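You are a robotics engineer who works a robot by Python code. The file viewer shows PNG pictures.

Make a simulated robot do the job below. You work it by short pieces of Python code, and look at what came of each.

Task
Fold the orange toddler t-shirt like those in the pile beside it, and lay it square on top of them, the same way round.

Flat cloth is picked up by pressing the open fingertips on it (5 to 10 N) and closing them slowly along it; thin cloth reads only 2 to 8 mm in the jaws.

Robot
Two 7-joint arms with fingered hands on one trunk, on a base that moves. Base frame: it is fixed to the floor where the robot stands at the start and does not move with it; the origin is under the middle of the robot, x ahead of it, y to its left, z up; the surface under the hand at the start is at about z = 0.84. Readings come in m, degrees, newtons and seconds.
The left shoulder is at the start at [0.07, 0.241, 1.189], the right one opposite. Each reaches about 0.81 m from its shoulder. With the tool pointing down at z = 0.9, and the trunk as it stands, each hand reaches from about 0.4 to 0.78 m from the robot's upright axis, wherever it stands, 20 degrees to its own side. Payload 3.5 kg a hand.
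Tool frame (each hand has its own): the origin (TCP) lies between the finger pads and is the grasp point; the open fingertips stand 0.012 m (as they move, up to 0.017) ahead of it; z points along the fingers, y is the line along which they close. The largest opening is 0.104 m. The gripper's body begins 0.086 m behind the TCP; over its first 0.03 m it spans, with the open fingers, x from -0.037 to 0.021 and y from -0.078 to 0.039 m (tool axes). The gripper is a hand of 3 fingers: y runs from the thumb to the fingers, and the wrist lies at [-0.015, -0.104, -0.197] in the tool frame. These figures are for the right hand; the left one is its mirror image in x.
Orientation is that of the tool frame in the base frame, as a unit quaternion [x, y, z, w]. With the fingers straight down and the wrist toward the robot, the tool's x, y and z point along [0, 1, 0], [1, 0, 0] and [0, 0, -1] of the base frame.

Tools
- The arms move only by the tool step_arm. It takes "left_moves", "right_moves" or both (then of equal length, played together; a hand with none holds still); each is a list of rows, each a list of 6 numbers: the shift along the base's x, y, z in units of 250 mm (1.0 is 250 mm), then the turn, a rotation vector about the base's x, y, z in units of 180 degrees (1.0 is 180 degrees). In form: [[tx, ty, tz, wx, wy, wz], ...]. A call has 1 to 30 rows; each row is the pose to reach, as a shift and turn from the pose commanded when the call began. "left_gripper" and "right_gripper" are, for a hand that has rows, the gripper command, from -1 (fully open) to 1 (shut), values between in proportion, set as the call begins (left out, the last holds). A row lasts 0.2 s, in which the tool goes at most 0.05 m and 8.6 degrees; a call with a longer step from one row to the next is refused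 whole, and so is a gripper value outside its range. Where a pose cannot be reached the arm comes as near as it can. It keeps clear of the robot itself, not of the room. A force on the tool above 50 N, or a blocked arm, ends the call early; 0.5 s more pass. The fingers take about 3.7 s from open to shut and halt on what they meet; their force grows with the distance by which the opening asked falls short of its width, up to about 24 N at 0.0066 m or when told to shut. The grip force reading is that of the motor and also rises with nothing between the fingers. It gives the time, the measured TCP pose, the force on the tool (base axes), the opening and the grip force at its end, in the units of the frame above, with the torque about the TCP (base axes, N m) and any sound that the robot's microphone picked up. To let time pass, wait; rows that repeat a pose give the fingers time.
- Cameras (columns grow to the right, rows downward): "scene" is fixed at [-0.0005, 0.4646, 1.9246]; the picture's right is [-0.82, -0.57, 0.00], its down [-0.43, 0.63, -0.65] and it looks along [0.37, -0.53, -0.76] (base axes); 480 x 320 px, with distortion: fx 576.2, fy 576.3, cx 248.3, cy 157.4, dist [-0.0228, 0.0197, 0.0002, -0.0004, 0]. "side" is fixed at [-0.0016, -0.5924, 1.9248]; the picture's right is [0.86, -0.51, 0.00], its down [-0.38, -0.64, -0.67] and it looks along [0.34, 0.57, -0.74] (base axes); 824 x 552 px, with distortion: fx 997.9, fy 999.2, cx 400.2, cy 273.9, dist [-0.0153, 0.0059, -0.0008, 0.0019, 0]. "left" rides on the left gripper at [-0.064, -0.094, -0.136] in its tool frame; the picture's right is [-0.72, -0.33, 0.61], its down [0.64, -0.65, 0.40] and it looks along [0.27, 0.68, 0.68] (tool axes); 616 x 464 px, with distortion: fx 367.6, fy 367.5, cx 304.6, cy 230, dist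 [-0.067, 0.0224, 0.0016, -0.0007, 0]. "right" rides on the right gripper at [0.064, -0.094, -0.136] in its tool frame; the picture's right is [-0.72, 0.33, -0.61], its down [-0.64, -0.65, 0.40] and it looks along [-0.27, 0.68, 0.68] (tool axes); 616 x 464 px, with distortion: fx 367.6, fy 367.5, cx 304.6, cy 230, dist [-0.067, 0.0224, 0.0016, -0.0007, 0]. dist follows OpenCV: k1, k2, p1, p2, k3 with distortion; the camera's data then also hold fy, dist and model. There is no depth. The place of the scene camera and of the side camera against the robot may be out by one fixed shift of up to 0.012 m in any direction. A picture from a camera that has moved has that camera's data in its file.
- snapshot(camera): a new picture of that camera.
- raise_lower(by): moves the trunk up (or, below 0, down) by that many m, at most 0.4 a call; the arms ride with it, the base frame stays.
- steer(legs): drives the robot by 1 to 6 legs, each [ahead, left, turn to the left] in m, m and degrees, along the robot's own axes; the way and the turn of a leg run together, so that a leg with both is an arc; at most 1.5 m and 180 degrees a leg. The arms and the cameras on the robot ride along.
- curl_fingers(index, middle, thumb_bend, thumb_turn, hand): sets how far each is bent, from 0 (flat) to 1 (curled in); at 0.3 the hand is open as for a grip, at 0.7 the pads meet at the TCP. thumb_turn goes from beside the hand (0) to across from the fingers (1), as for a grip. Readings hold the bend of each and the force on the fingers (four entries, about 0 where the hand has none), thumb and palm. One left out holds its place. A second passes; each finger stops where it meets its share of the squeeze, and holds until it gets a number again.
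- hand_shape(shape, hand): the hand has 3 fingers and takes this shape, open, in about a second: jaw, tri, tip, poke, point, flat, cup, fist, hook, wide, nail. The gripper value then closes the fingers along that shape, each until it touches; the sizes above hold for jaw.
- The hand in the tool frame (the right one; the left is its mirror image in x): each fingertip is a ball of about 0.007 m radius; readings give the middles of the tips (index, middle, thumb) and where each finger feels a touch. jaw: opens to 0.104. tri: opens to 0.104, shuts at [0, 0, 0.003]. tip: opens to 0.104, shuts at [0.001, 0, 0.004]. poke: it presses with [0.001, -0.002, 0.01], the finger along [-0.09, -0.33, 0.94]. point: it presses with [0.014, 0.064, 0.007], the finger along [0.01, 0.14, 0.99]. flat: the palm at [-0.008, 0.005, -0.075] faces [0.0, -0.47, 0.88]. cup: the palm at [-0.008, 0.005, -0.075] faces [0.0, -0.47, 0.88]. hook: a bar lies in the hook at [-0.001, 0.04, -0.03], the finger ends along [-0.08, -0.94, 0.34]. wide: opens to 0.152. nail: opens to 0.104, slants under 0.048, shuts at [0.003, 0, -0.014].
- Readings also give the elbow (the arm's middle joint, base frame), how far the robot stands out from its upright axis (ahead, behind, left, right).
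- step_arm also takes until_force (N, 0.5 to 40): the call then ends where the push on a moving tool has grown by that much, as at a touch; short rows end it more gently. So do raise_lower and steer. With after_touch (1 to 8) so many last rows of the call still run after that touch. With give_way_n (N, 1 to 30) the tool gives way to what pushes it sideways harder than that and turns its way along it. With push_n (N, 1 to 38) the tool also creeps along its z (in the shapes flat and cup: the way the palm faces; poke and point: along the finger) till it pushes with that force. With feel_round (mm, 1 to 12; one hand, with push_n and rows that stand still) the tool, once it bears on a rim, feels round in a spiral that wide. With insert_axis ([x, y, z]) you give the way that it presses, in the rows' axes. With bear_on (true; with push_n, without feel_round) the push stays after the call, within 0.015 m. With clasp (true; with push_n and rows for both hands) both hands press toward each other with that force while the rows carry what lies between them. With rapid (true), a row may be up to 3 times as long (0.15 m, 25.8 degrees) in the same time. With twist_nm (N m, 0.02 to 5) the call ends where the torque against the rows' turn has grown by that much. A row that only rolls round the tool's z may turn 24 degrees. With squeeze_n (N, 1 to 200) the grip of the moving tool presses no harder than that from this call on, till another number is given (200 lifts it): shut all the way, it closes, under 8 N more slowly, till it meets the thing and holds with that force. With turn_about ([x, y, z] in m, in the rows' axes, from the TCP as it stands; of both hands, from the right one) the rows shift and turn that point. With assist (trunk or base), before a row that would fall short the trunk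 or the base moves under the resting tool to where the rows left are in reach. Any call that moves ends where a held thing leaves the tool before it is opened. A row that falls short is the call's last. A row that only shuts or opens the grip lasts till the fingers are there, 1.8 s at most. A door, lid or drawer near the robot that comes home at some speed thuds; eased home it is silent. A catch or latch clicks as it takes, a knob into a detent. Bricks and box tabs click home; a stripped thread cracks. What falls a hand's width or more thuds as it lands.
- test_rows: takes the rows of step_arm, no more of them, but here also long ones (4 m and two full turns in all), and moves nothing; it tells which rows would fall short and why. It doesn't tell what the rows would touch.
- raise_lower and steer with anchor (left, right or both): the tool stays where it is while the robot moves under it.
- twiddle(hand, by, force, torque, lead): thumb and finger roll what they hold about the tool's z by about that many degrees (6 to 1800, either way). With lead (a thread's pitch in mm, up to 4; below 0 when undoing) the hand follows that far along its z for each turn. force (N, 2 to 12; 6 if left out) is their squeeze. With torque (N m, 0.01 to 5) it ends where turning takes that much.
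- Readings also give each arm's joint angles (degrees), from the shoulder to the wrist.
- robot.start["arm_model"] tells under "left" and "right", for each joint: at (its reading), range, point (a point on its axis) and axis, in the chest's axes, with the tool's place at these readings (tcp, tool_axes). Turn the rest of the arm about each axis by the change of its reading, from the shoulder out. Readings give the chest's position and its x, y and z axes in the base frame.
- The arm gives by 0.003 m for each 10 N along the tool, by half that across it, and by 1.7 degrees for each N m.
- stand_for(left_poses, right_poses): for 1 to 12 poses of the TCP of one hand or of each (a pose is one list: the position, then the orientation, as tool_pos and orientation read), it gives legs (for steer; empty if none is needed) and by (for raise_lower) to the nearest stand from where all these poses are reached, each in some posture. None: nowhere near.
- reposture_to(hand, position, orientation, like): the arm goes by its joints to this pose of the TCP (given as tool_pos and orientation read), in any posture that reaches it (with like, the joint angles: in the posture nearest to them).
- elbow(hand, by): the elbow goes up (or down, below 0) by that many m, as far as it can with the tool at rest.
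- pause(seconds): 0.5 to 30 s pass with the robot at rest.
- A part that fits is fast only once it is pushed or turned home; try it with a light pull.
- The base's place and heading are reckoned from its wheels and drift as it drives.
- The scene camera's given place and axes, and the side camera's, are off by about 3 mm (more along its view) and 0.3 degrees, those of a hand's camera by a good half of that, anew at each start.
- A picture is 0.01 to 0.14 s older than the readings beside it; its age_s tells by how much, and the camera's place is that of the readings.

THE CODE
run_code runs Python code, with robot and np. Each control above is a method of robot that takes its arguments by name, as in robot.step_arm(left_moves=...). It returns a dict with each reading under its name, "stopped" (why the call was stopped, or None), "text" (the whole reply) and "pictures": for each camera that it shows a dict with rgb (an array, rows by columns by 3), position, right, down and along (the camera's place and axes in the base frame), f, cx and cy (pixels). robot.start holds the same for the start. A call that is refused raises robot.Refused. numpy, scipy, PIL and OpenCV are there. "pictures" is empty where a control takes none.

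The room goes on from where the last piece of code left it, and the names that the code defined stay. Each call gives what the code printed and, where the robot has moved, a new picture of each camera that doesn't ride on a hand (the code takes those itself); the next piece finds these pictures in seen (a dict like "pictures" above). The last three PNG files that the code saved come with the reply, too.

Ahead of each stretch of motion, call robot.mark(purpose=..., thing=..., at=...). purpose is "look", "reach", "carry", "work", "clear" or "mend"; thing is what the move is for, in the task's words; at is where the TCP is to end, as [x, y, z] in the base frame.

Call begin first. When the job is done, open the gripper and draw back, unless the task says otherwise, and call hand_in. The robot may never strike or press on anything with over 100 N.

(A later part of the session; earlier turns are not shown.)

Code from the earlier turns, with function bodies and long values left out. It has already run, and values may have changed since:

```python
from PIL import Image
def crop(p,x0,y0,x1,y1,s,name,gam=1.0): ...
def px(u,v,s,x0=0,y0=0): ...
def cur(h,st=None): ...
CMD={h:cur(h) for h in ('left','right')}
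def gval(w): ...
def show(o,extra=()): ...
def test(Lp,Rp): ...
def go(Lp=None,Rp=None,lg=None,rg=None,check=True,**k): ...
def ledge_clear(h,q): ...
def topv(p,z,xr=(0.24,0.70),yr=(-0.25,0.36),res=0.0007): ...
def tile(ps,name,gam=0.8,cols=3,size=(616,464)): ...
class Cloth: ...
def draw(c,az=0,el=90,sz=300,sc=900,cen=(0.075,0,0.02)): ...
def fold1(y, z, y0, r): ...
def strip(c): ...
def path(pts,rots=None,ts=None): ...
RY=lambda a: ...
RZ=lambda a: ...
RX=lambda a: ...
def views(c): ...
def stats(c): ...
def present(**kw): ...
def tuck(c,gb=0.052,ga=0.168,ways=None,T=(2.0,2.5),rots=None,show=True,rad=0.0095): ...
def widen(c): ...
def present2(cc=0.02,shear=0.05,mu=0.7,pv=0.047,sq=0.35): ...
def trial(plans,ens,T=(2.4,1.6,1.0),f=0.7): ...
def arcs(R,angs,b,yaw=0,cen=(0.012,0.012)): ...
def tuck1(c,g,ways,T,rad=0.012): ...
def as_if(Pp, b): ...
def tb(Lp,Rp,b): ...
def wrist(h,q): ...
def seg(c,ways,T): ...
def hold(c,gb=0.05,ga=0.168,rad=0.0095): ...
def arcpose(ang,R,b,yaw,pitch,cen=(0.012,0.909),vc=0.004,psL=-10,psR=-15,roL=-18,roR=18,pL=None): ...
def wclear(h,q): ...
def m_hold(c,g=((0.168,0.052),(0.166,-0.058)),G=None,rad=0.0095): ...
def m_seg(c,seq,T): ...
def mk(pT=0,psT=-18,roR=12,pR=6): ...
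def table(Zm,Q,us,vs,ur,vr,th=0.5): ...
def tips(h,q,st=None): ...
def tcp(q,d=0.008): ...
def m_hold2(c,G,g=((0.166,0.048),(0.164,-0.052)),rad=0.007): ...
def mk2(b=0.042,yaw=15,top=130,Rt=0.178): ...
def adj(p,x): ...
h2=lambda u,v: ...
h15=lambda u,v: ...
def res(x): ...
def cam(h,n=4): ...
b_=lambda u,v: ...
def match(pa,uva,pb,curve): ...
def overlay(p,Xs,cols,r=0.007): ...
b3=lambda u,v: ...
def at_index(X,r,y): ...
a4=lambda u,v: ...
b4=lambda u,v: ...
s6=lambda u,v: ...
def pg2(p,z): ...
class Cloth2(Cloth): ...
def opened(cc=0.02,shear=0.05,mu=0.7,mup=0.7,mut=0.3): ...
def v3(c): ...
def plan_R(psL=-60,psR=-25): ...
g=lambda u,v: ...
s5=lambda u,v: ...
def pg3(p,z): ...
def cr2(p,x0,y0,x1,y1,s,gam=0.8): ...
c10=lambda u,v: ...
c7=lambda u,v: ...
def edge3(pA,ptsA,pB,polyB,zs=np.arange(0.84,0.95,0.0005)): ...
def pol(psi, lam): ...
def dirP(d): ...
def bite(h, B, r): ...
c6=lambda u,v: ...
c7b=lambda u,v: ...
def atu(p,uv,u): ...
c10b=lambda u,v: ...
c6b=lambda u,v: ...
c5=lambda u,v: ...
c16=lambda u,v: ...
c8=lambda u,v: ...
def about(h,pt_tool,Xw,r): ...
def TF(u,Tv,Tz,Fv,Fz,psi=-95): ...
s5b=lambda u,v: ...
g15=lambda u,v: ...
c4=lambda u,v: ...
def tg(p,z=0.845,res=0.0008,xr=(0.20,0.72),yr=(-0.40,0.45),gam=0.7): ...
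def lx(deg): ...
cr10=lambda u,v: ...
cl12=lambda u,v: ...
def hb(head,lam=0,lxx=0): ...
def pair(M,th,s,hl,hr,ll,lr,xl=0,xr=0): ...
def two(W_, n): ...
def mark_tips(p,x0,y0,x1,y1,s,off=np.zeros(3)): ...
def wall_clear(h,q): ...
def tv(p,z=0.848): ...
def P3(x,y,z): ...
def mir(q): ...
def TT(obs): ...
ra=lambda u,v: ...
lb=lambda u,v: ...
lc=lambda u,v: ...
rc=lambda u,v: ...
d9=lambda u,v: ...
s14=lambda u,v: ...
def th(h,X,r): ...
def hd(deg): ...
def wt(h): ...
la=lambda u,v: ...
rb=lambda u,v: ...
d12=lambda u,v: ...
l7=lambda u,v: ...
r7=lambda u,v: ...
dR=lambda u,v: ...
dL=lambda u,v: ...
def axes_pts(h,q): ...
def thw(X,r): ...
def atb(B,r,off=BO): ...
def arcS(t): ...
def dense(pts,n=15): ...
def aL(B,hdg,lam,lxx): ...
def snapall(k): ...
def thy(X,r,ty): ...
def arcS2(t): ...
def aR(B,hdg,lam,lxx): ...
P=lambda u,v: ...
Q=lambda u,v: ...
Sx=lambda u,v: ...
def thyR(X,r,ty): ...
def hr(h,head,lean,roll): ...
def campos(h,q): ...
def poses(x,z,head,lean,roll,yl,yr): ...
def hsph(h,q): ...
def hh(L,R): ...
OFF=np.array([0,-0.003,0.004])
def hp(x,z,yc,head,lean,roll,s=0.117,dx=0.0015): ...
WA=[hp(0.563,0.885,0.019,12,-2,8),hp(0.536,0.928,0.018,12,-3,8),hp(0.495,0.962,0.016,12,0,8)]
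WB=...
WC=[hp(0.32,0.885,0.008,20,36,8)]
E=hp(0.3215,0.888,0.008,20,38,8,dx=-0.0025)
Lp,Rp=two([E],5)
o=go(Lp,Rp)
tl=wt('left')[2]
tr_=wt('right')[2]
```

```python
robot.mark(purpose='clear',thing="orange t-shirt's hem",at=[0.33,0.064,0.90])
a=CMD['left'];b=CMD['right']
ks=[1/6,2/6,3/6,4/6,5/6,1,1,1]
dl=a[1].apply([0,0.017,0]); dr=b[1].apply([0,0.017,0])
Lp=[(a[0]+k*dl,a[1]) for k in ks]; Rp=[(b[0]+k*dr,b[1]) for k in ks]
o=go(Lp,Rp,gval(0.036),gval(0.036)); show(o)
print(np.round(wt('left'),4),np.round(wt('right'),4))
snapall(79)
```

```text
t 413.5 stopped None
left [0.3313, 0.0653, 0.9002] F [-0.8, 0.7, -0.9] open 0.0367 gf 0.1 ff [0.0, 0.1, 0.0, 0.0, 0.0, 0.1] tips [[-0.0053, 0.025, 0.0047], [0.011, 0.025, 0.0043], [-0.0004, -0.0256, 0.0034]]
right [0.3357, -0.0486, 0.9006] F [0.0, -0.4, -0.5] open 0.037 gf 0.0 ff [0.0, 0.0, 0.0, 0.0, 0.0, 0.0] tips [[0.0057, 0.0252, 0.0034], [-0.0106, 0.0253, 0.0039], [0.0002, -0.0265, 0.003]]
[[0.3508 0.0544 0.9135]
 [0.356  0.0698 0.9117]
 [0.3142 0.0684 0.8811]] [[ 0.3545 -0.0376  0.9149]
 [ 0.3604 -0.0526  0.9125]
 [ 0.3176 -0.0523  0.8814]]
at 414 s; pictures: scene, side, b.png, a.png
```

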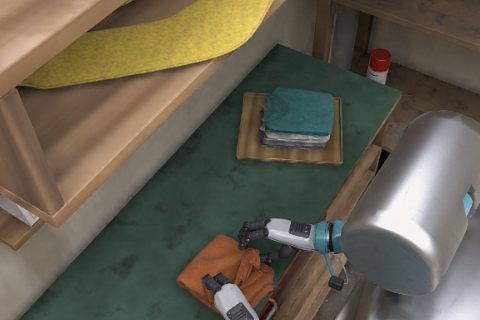

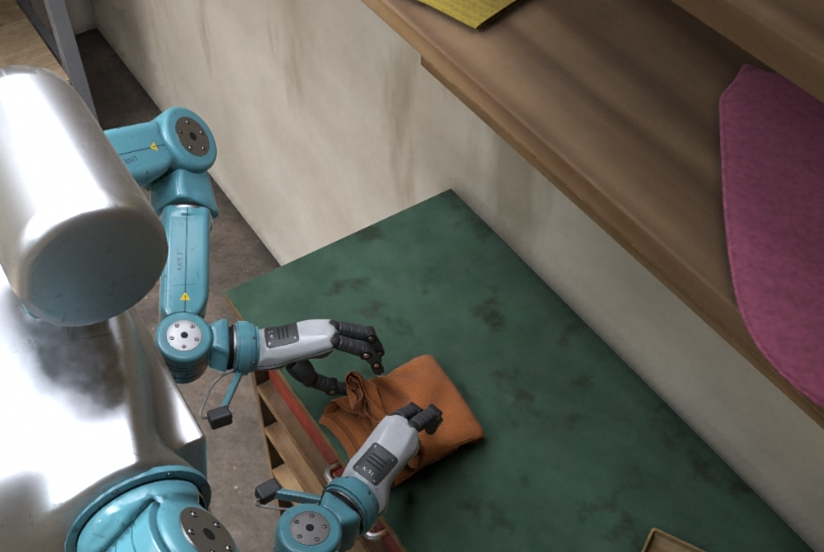

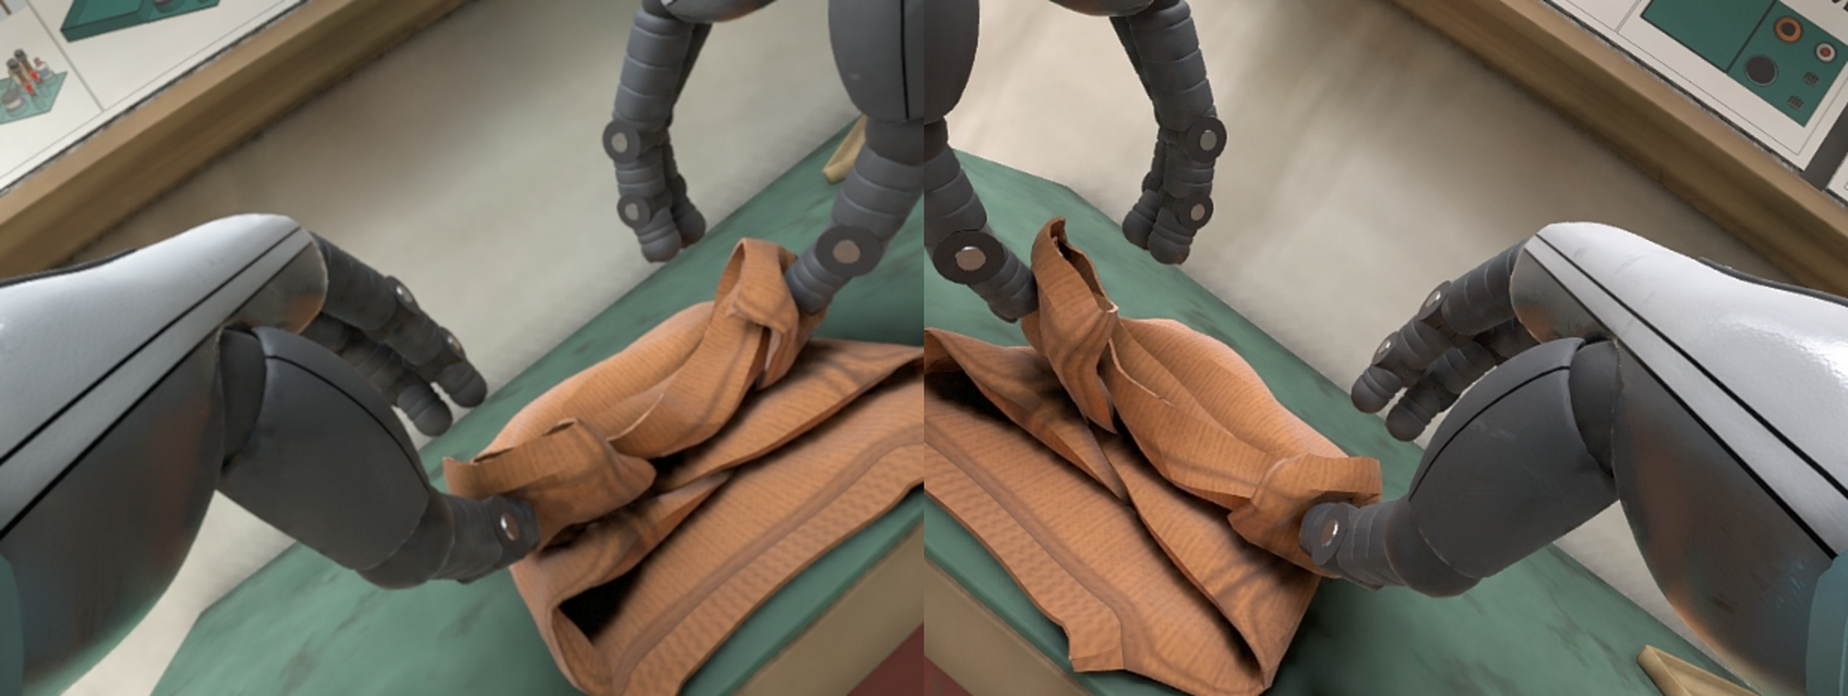

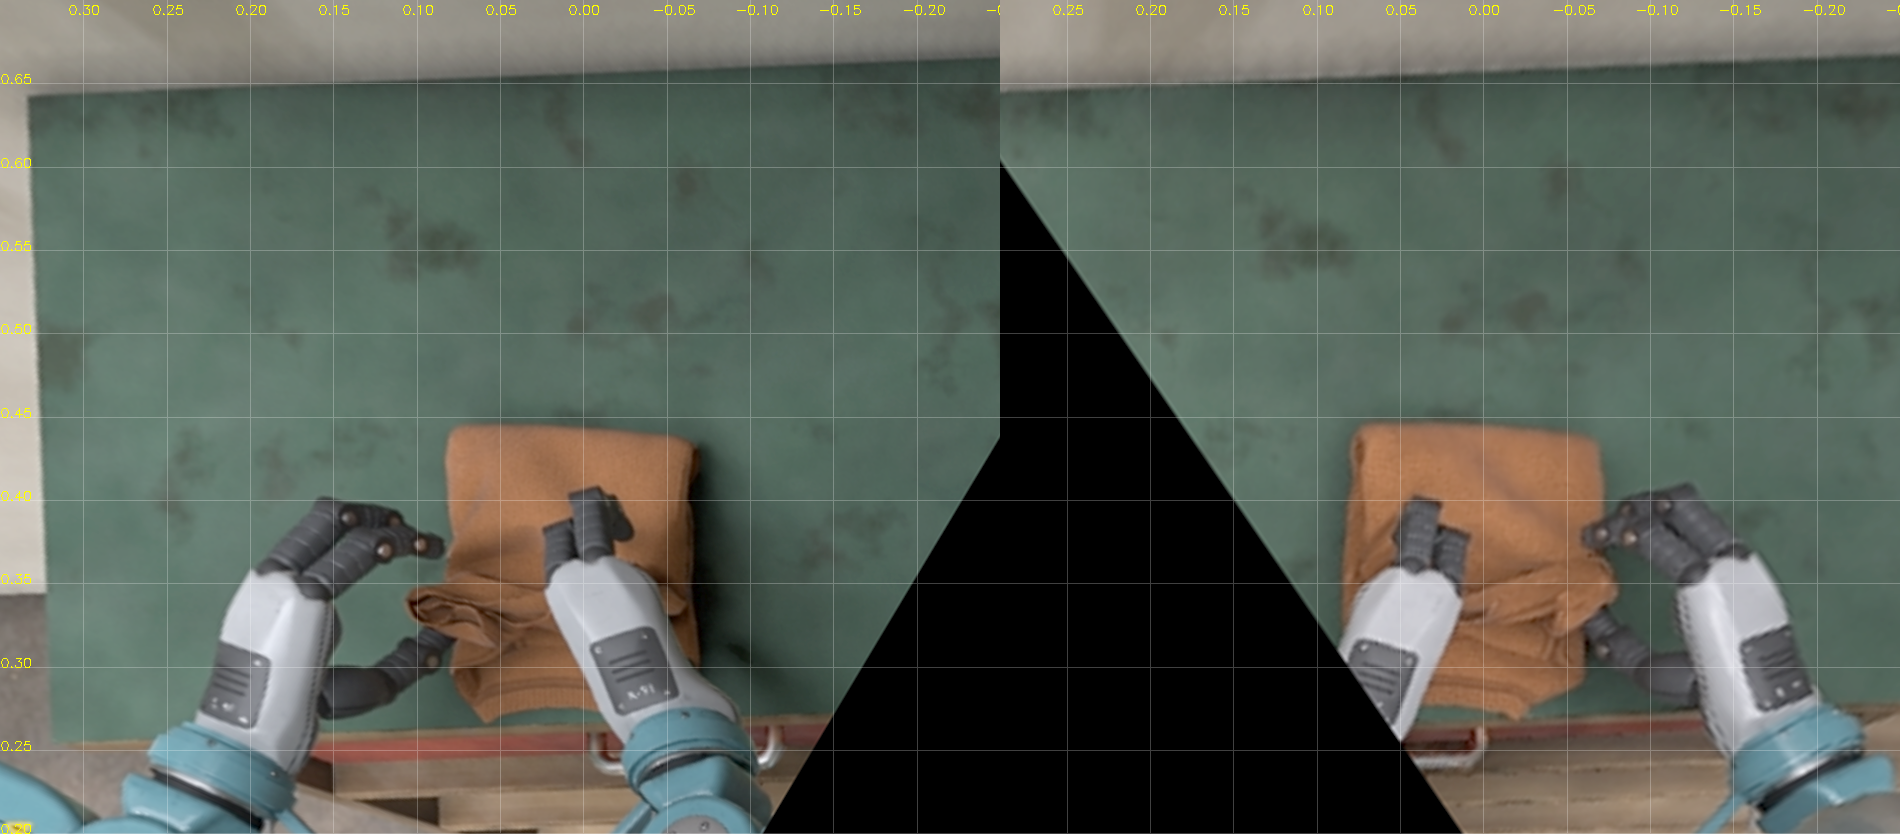

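```python
crop(D76,310,450,410,552,8,'a.png',0.8)
crop(S76,250,280,300,320,16,'b.png',0.8)
import cv2
A=cr2(pl79,280,140,616,464,2.7); B_=cr2(pr79,0,140,336,464,2.7)
from PIL import Image
Image.fromarray(np.hstack([np.asarray(A),np.asarray(B_)])).save('c.png')
```

```text
Traceback (most recent call last):
  File "code267", line 4, in <module>
    A=cr2(pl79,280,140,616,464,2.7); B_=cr2(pr79,0,140,336,464,2.7)
  File "code122", line 3, in cr2
    return np.array(Image.fromarray(a[y0:y1,x0:x1]).resize(((x1-x0)*s,(y1-y0)*s),Image.BICUBIC))
                    ~~~~~~~~~~~~~~~~~~~~~~~~~~~~~~~~~~~~~~^^^^^^^^^^^^^^^^^^^^^^^^^^^^^^^^^^^^^
TypeError: 'float' object cannot be interpreted as an integer
at 414 s; pictures: a.png, b.png
```

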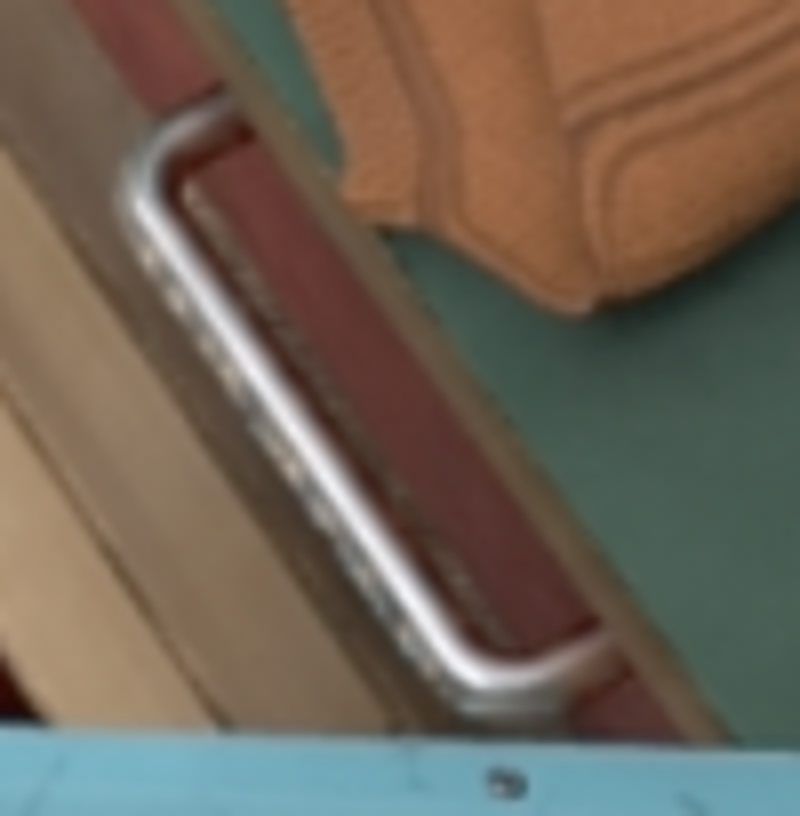

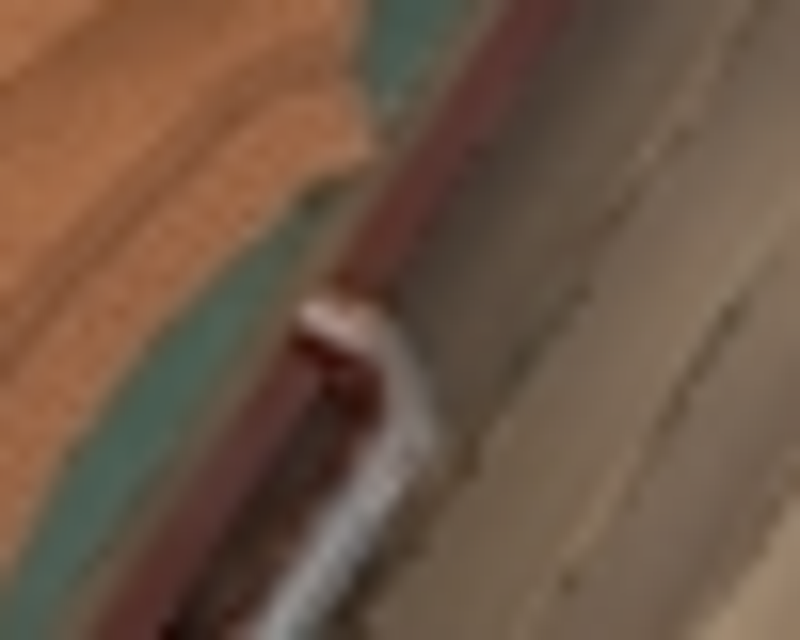

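```python
print('right end',TT([(D76,px(490,690,8,310,450)),(S76,px(415,400,16,250,280))]))
print('foot',TT([(D76,px(605,650,8,310,450)),(S76,px(315,315,16,250,280))]))
print('collar tip',TT([(D76,px(345,215,8,310,450)),(S76,px(375,150,16,250,280))]))
A=cr2(pl79,300,140,616,464,3); B_=cr2(pr79,0,140,316,464,3)
Image.fromarray(np.hstack([A,B_])).save('c.png')
```

```text
right end (array([ 0.2764, -0.0513,  0.7238]), array([0.0001, 0.0001]))
foot (array([ 0.2957, -0.0546,  0.7232]), array([0.0006, 0.0006]))
collar tip (array([ 0.2699, -0.0258,  0.8433]), array([0.0013, 0.0013]))
at 414 s; pictures: c.png
```

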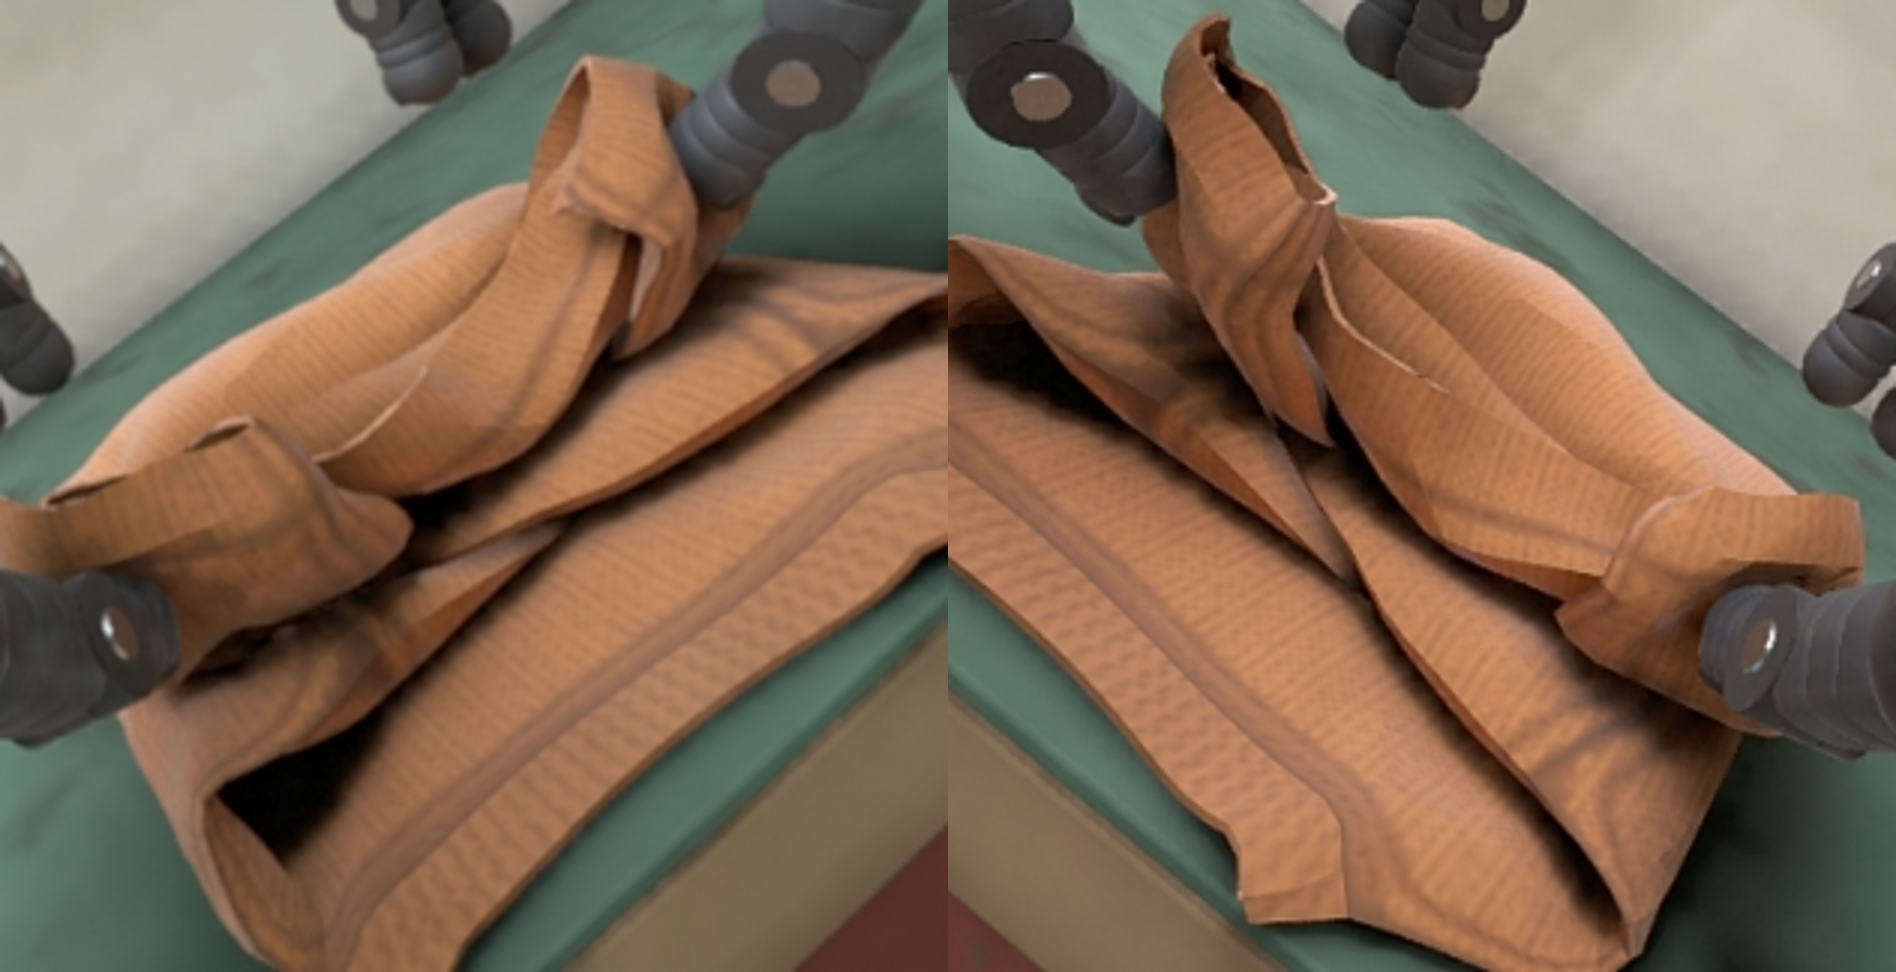

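```python
for nm,l,r in [('hem mid',(425,368),(492,388)),('Lflap in',(248,420),(387,198)),('Rear top',(588,60),(764,490)),('sleeve cross',(557,525),(405,580)),('Lflap low',(412,530),(382,443)),('R sleeve sh',(830,350),(560,770)),('Rflap low',(615,358),(612,625))]:
    print(nm,TT([(pl79,px(*l,3,300,140)),(pr79,px(*r,3,0,140))]))
def tp(X,r,ty):  # pose with thumb tip at X, thumb at tool y=ty
    return (np.asarray(X)-r.apply([0,ty,0.003]),r)
def res(o):
    return [o.get('left hand would fall short','ok')[:90],o.get('right hand would fall short','ok')[:90]]
for b in [(-0.12,0.02,0),(-0.15,0.02,0),(-0.18,0.02,0),(-0.21,0.02,0)]:
  for head,lean in [(30,50),(30,60),(40,60)]:
    rl=hr('left',head,lean,0); rr=hr('right',head,lean,0)
    Ls=[(P3(0.30,0.07,0.90),hr('left',22,20,5)),tp((0.22,0.09,0.83),rl,-0.045),tp((0.256,0.064,0.82),rl,-0.045),tp((0.258,0.064,0.848),rl,-0.009),(P3(0.30,0.064,0.95),hr('left',25,30,0)),(P3(0.36,0.064,1.03),hr('left',25,5,0))]
    Rs=[(P3(0.30,-0.05,0.90),hr('right',22,20,5)),tp((0.22,-0.07,0.83),rr,-0.045),tp((0.259,-0.045,0.82),rr,-0.045),tp((0.26,-0.045,0.848),rr,-0.009),(P3(0.30,-0.045,0.95),hr('right',25,30,0)),(P3(0.36,-0.045,1.03),hr('right',25,5,0))]
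    print(b,head,lean,res(tb(Ls,Rs,b)),round(min(hh(l,r) for l,r in zip(Ls,Rs)),3))
```

```text
hem mid (array([0.3166, 0.0077, 0.8825]), array([0.0001, 0.0001]))
Lflap in (array([0.3123, 0.0359, 0.8961]), array([0.0014, 0.0014]))
Rear top (array([ 0.3037, -0.0354,  0.9048]), array([0.0041, 0.0041]))
sleeve cross (array([0.3183, 0.0031, 0.8475]), array([0.0004, 0.0004]))
Lflap low (array([0.3256, 0.0215, 0.8587]), array([0.0006, 0.0006]))
R sleeve sh (array([ 0.2943, -0.0361,  0.8565]), array([0.0003, 0.0003]))
Rflap low (array([ 0.3292, -0.0262,  0.8575]), array([0.0001, 0.0001]))
(-0.12, 0.02, 0) 30 50 ['ok', 'ok'] 0.034
(-0.12, 0.02, 0) 30 60 ['ok', 'ok'] 0.034
(-0.12, 0.02, 0) 40 60 ['ok', 'ok'] 0.034
(-0.15, 0.02, 0) 30 50 ['ok', 'ok'] 0.034
(-0.15, 0.02, 0) 30 60 ['ok', 'ok'] 0.034
(-0.15, 0.02, 0) 40 60 ['ok', 'ok'] 0.034
(-0.18, 0.02, 0) 30 50 ['ok', 'ok'] 0.034
(-0.18, 0.02, 0) 30 60 ['ok', 'ok'] 0.034
(-0.18, 0.02, 0) 40 60 ['ok', 'ok'] 0.034
(-0.21, 0.02, 0) 30 50 ['ok', 'ok'] 0.034
(-0.21, 0.02, 0) 30 60 ['ok', 'ok'] 0.034
(-0.21, 0.02, 0) 40 60 ['ok', 'ok'] 0.034
at 414 s; pictures: scene, side
```

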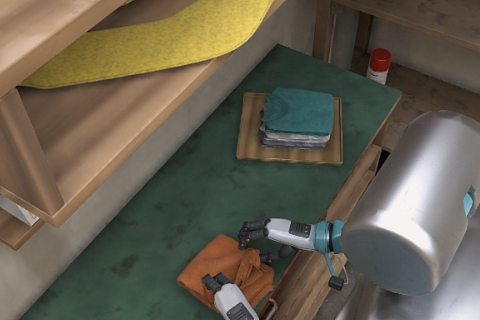

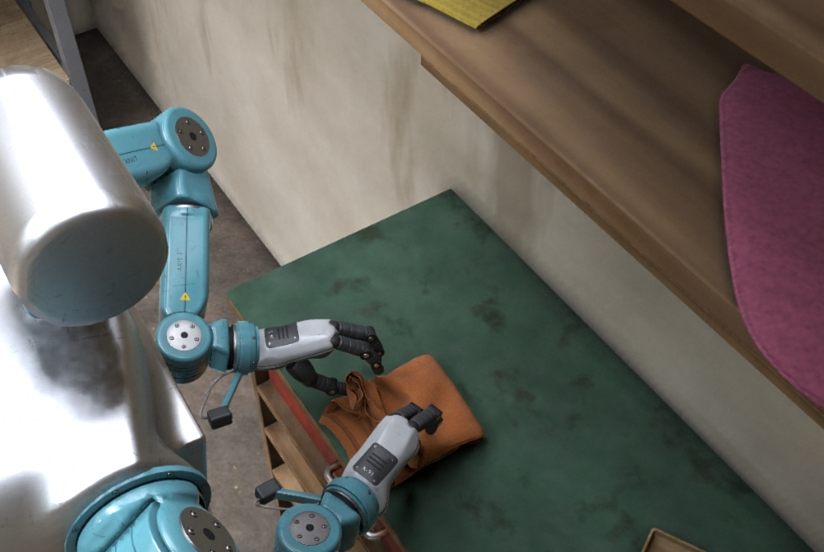

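```python
def fpz(h,X,r,fy):
    s=1 if h=='left' else -1
    return (np.asarray(X)-r.apply([0.0027*s,fy,0.004]),r)
robot.mark(purpose='reach',thing="folded orange t-shirt (fingertips on its top)",at=[0.305,0.07,0.862])
fl=(wt('left')[0]+wt('left')[1])/2; fr=(wt('right')[0]+wt('right')[1])/2
Lp=[];Rp=[]
leans=[33,26,19,12,6,2,0,0,0]; zs=[None]*6+[0.877,0.869,0.863]
for i,(ln,z) in enumerate(zip(leans,zs)):
    k=min(1,(i+1)/6); fy=0.025+0.017*k
    if z is None: z=0.883+2*fy*np.sin(np.radians(ln))
    XL=fl*(1-k)+P3(0.343,0.057,0)*k; XL[2]=z
    XR=fr*(1-k)+P3(0.344,-0.041,0)*k; XR[2]=z
    Lp.append(fpz('left',XL,hr('left',20,ln,8-2*k),fy)); Rp.append(fpz('right',XR,hr('right',20,ln,8-2*k),fy))
print(np.round([hh(l,r) for l,r in zip(Lp,Rp)],3))
o=go(Lp,Rp,gval(0.07),gval(0.07)); show(o)
print(np.round(wt('left'),4),np.round(wt('right'),4))
snapall(80)
```

```text
[0.07  0.069 0.066 0.061 0.055 0.05  0.047 0.047 0.047]
right hand would fall short: row 3, 4 (row 3: joint 4 at its end (1 is at the shoulder); short by 0.003 m and 3.0 degrees; another posture of the arm reaches the last pose; with assist the robot looks for a place from which the rows are in reach)
left fingertips at the last pose, as now bent (base frame): [[0.324, 0.055, 0.86], [0.33, 0.071, 0.858], [0.278, 0.078, 0.858]]
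right fingertips at the last pose, as now bent (base frame): [[0.324, -0.039, 0.859], [0.33, -0.055, 0.858], [0.278, -0.062, 0.858]]
Traceback (most recent call last):
  File "code270", line 15, in <module>
    o=go(Lp,Rp,gval(0.07),gval(0.07)); show(o)
  File "code11", line 30, in go
    if not ok(o): print(o['text']); raise RuntimeError('short')
                                    ^^^^^^^^^^^^^^^^^^^^^^^^^^^
RuntimeError: short
at 414 s; pictures: scene, side
```

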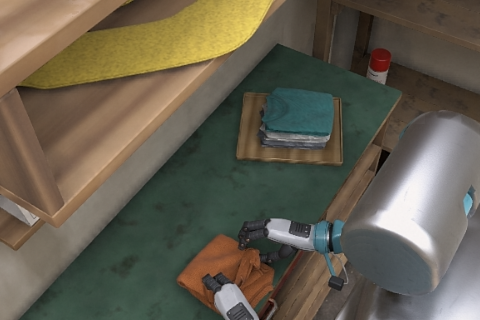

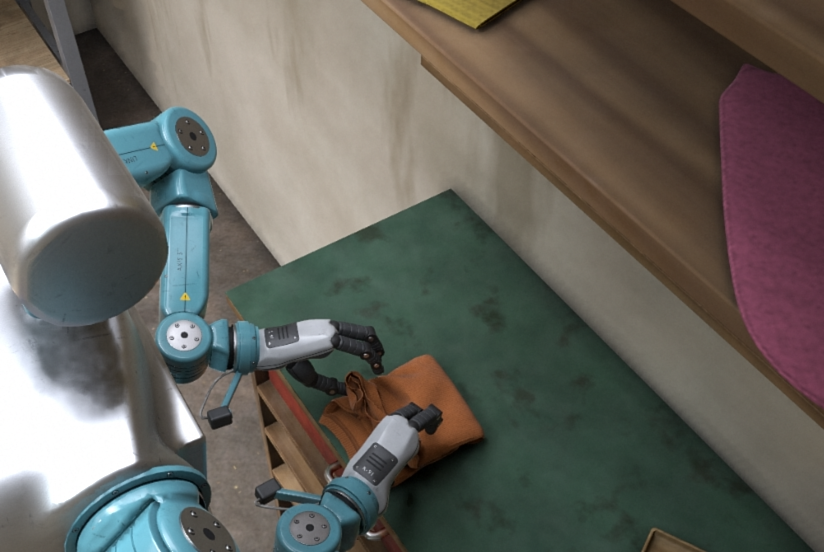

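```python
Lp=[];Rp=[]
leans=[30,22,14,7,2,0,0,0,0]; zs=[None]*6+[0.877,0.869,0.863]; kx=[0,0,0.05,0.25,0.55,0.85,1,1,1]
for i,(ln,z) in enumerate(zip(leans,zs)):
    k=min(1,(i+1)/6); fy=0.025+0.017*k
    if z is None: z=0.883+2*fy*np.sin(np.radians(ln))
    XL=fl*(1-kx[i])+P3(0.344,0.057,0)*kx[i]; XL[2]=z
    XR=fr*(1-kx[i])+P3(0.345,-0.041,0)*kx[i]; XR[2]=z
    Lp.append(fpz('left',XL,hr('left',20,ln,8-2*k),fy)); Rp.append(fpz('right',XR,hr('right',20,ln,8-2*k),fy))
o=go(Lp,Rp,gval(0.07),gval(0.07)); show(o)
print(np.round(wt('left'),4),np.round(wt('right'),4))
snapall(80)
```

```text
t 415.8 stopped None
left [0.3032, 0.0698, 0.8625] F [-0.3, -0.3, 0.1] open 0.0693 gf 0.1 ff [0.0, 0.1, 0.0, 0.1, 0.0, 0.0] tips [[-0.0057, 0.0421, 0.0044], [0.0111, 0.0422, 0.004], [0.0005, -0.0424, 0.0031]]
right [0.3038, -0.0533, 0.8625] F [-0.5, 0.1, 1.2] open 0.0678 gf 0.1 ff [0.0, 0.0, 0.0, 0.0, 0.0, 0.1] tips [[0.0055, 0.0426, 0.0037], [-0.0109, 0.0422, 0.0037], [-0.0002, -0.0428, 0.0029]]
[[0.3409 0.0499 0.8601]
 [0.3467 0.0656 0.8589]
 [0.2635 0.0842 0.8579]] [[ 0.342  -0.0334  0.8609]
 [ 0.3472 -0.0488  0.8593]
 [ 0.2636 -0.0677  0.8581]]
at 416 s; pictures: scene, side, b.png, a.png
```

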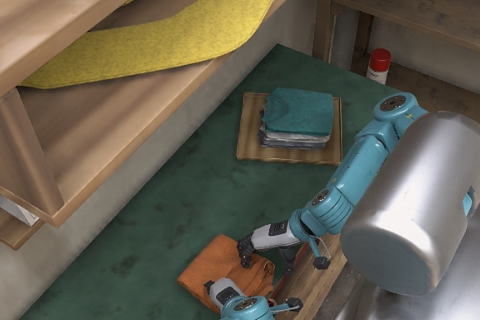

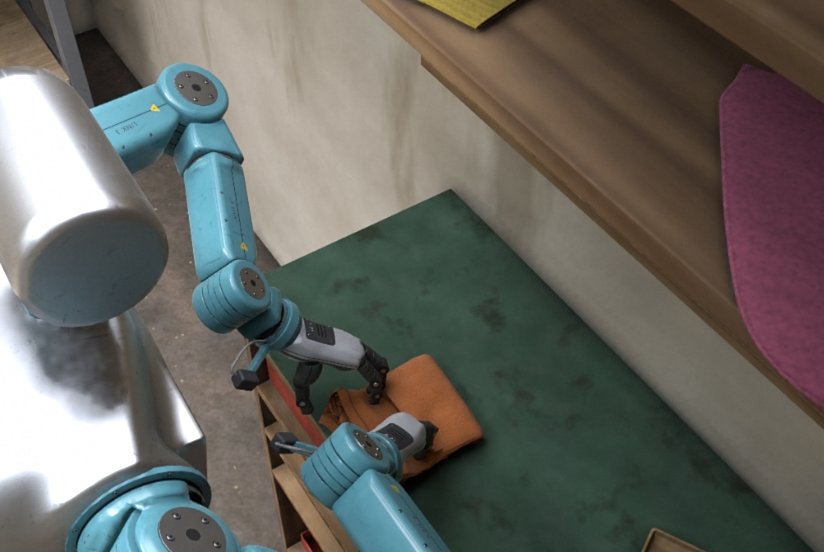

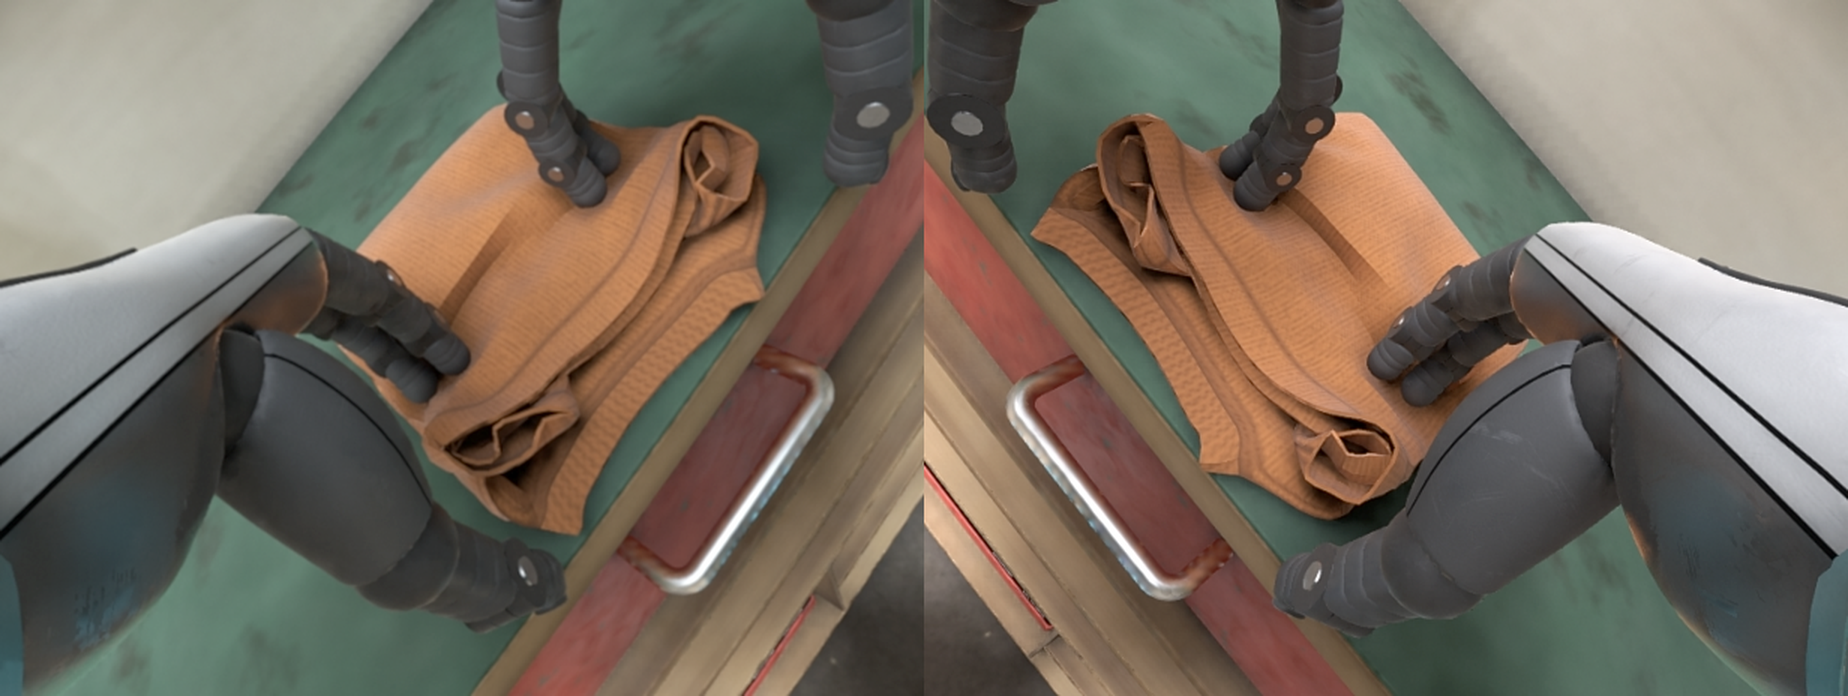

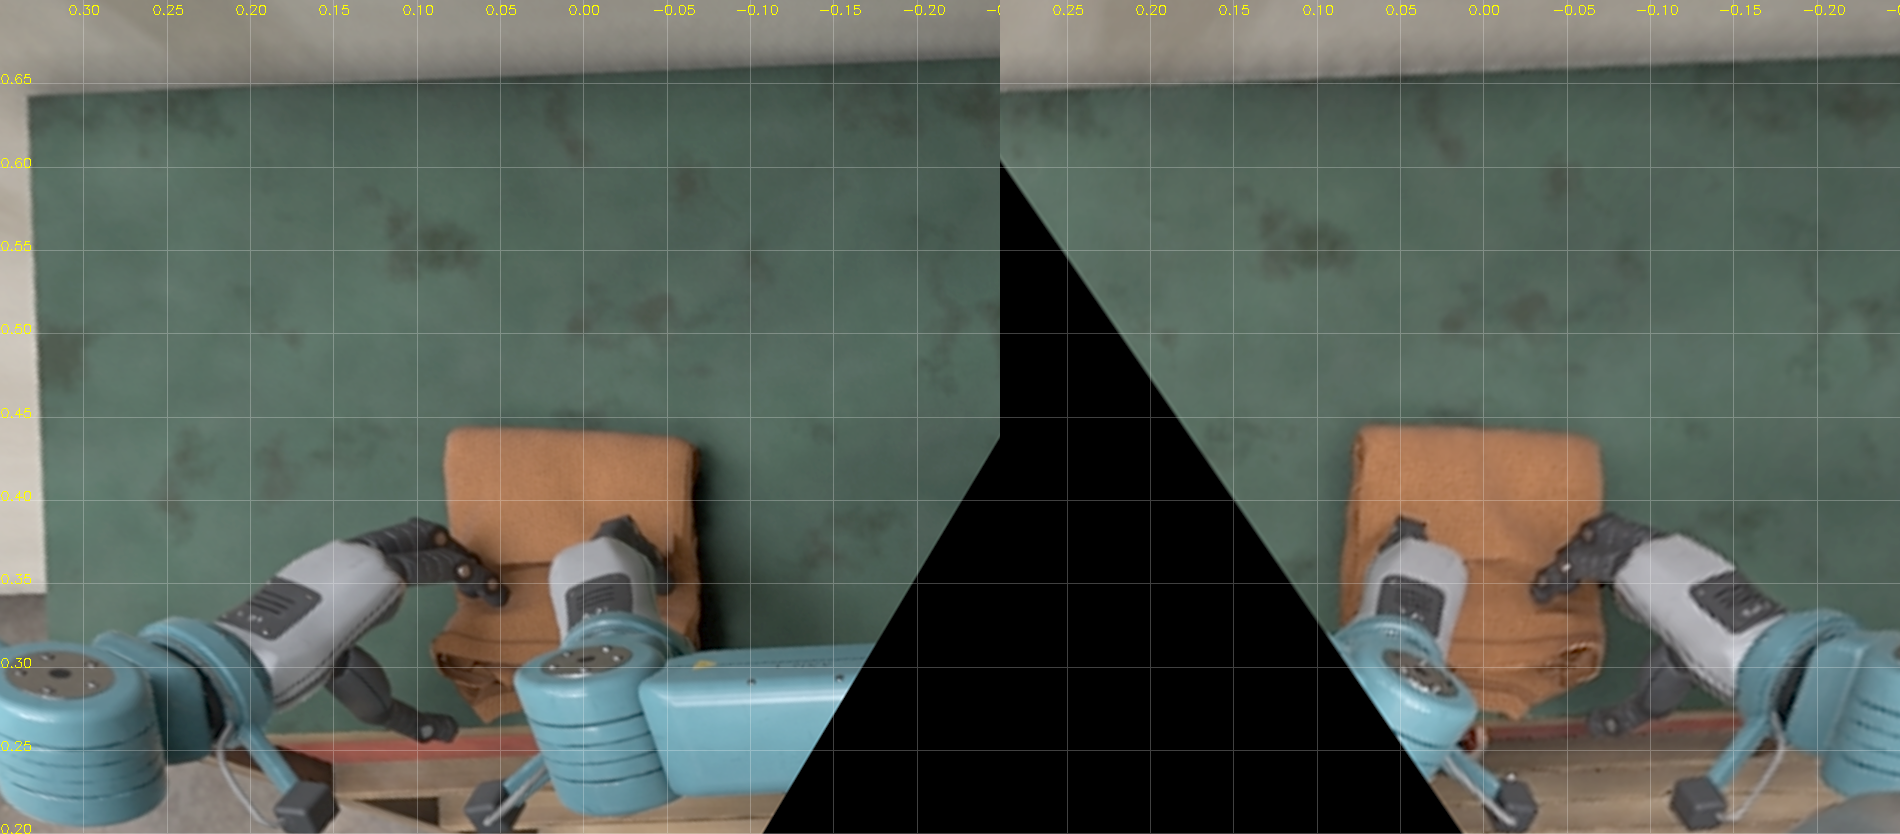

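```python
A=cr2(pl80,220,50,536,374,3); B_=cr2(pr80,40,50,356,374,3)
Image.fromarray(np.hstack([A,B_])).save('c.png')
CMD['left']=cur('left'); CMD['right']=cur('right')
robot.mark(purpose='work',thing="folded orange t-shirt: draw its open end over the table's edge",at=[0.243,0.07,0.861])
a=CMD['left'];b=CMD['right']
o=go([(a[0]+P3(0,0,-0.0015),a[1])]*2,[(b[0]+P3(0,0,-0.0015),b[1])]*2); show(o)
```

```text
t 416.9 stopped None
left [0.303, 0.0698, 0.8615] F [0.1, 0.1, 0.5] open 0.0695 gf 0.0 ff [0.0, 0.0, 0.1, 0.1, 0.1, 0.0] tips [[-0.0057, 0.0421, 0.0044], [0.0111, 0.0422, 0.004], [0.0005, -0.0424, 0.0031]]
right [0.3038, -0.0533, 0.8612] F [0.0, 0.0, 1.3] open 0.0688 gf 0.0 ff [0.1, 0.0, 0.0, 0.0, 0.0, 0.0] tips [[0.0055, 0.0426, 0.0037], [-0.0109, 0.0422, 0.0037], [-0.0002, -0.0428, 0.0029]]
at 417 s; pictures: scene, side, c.png
```

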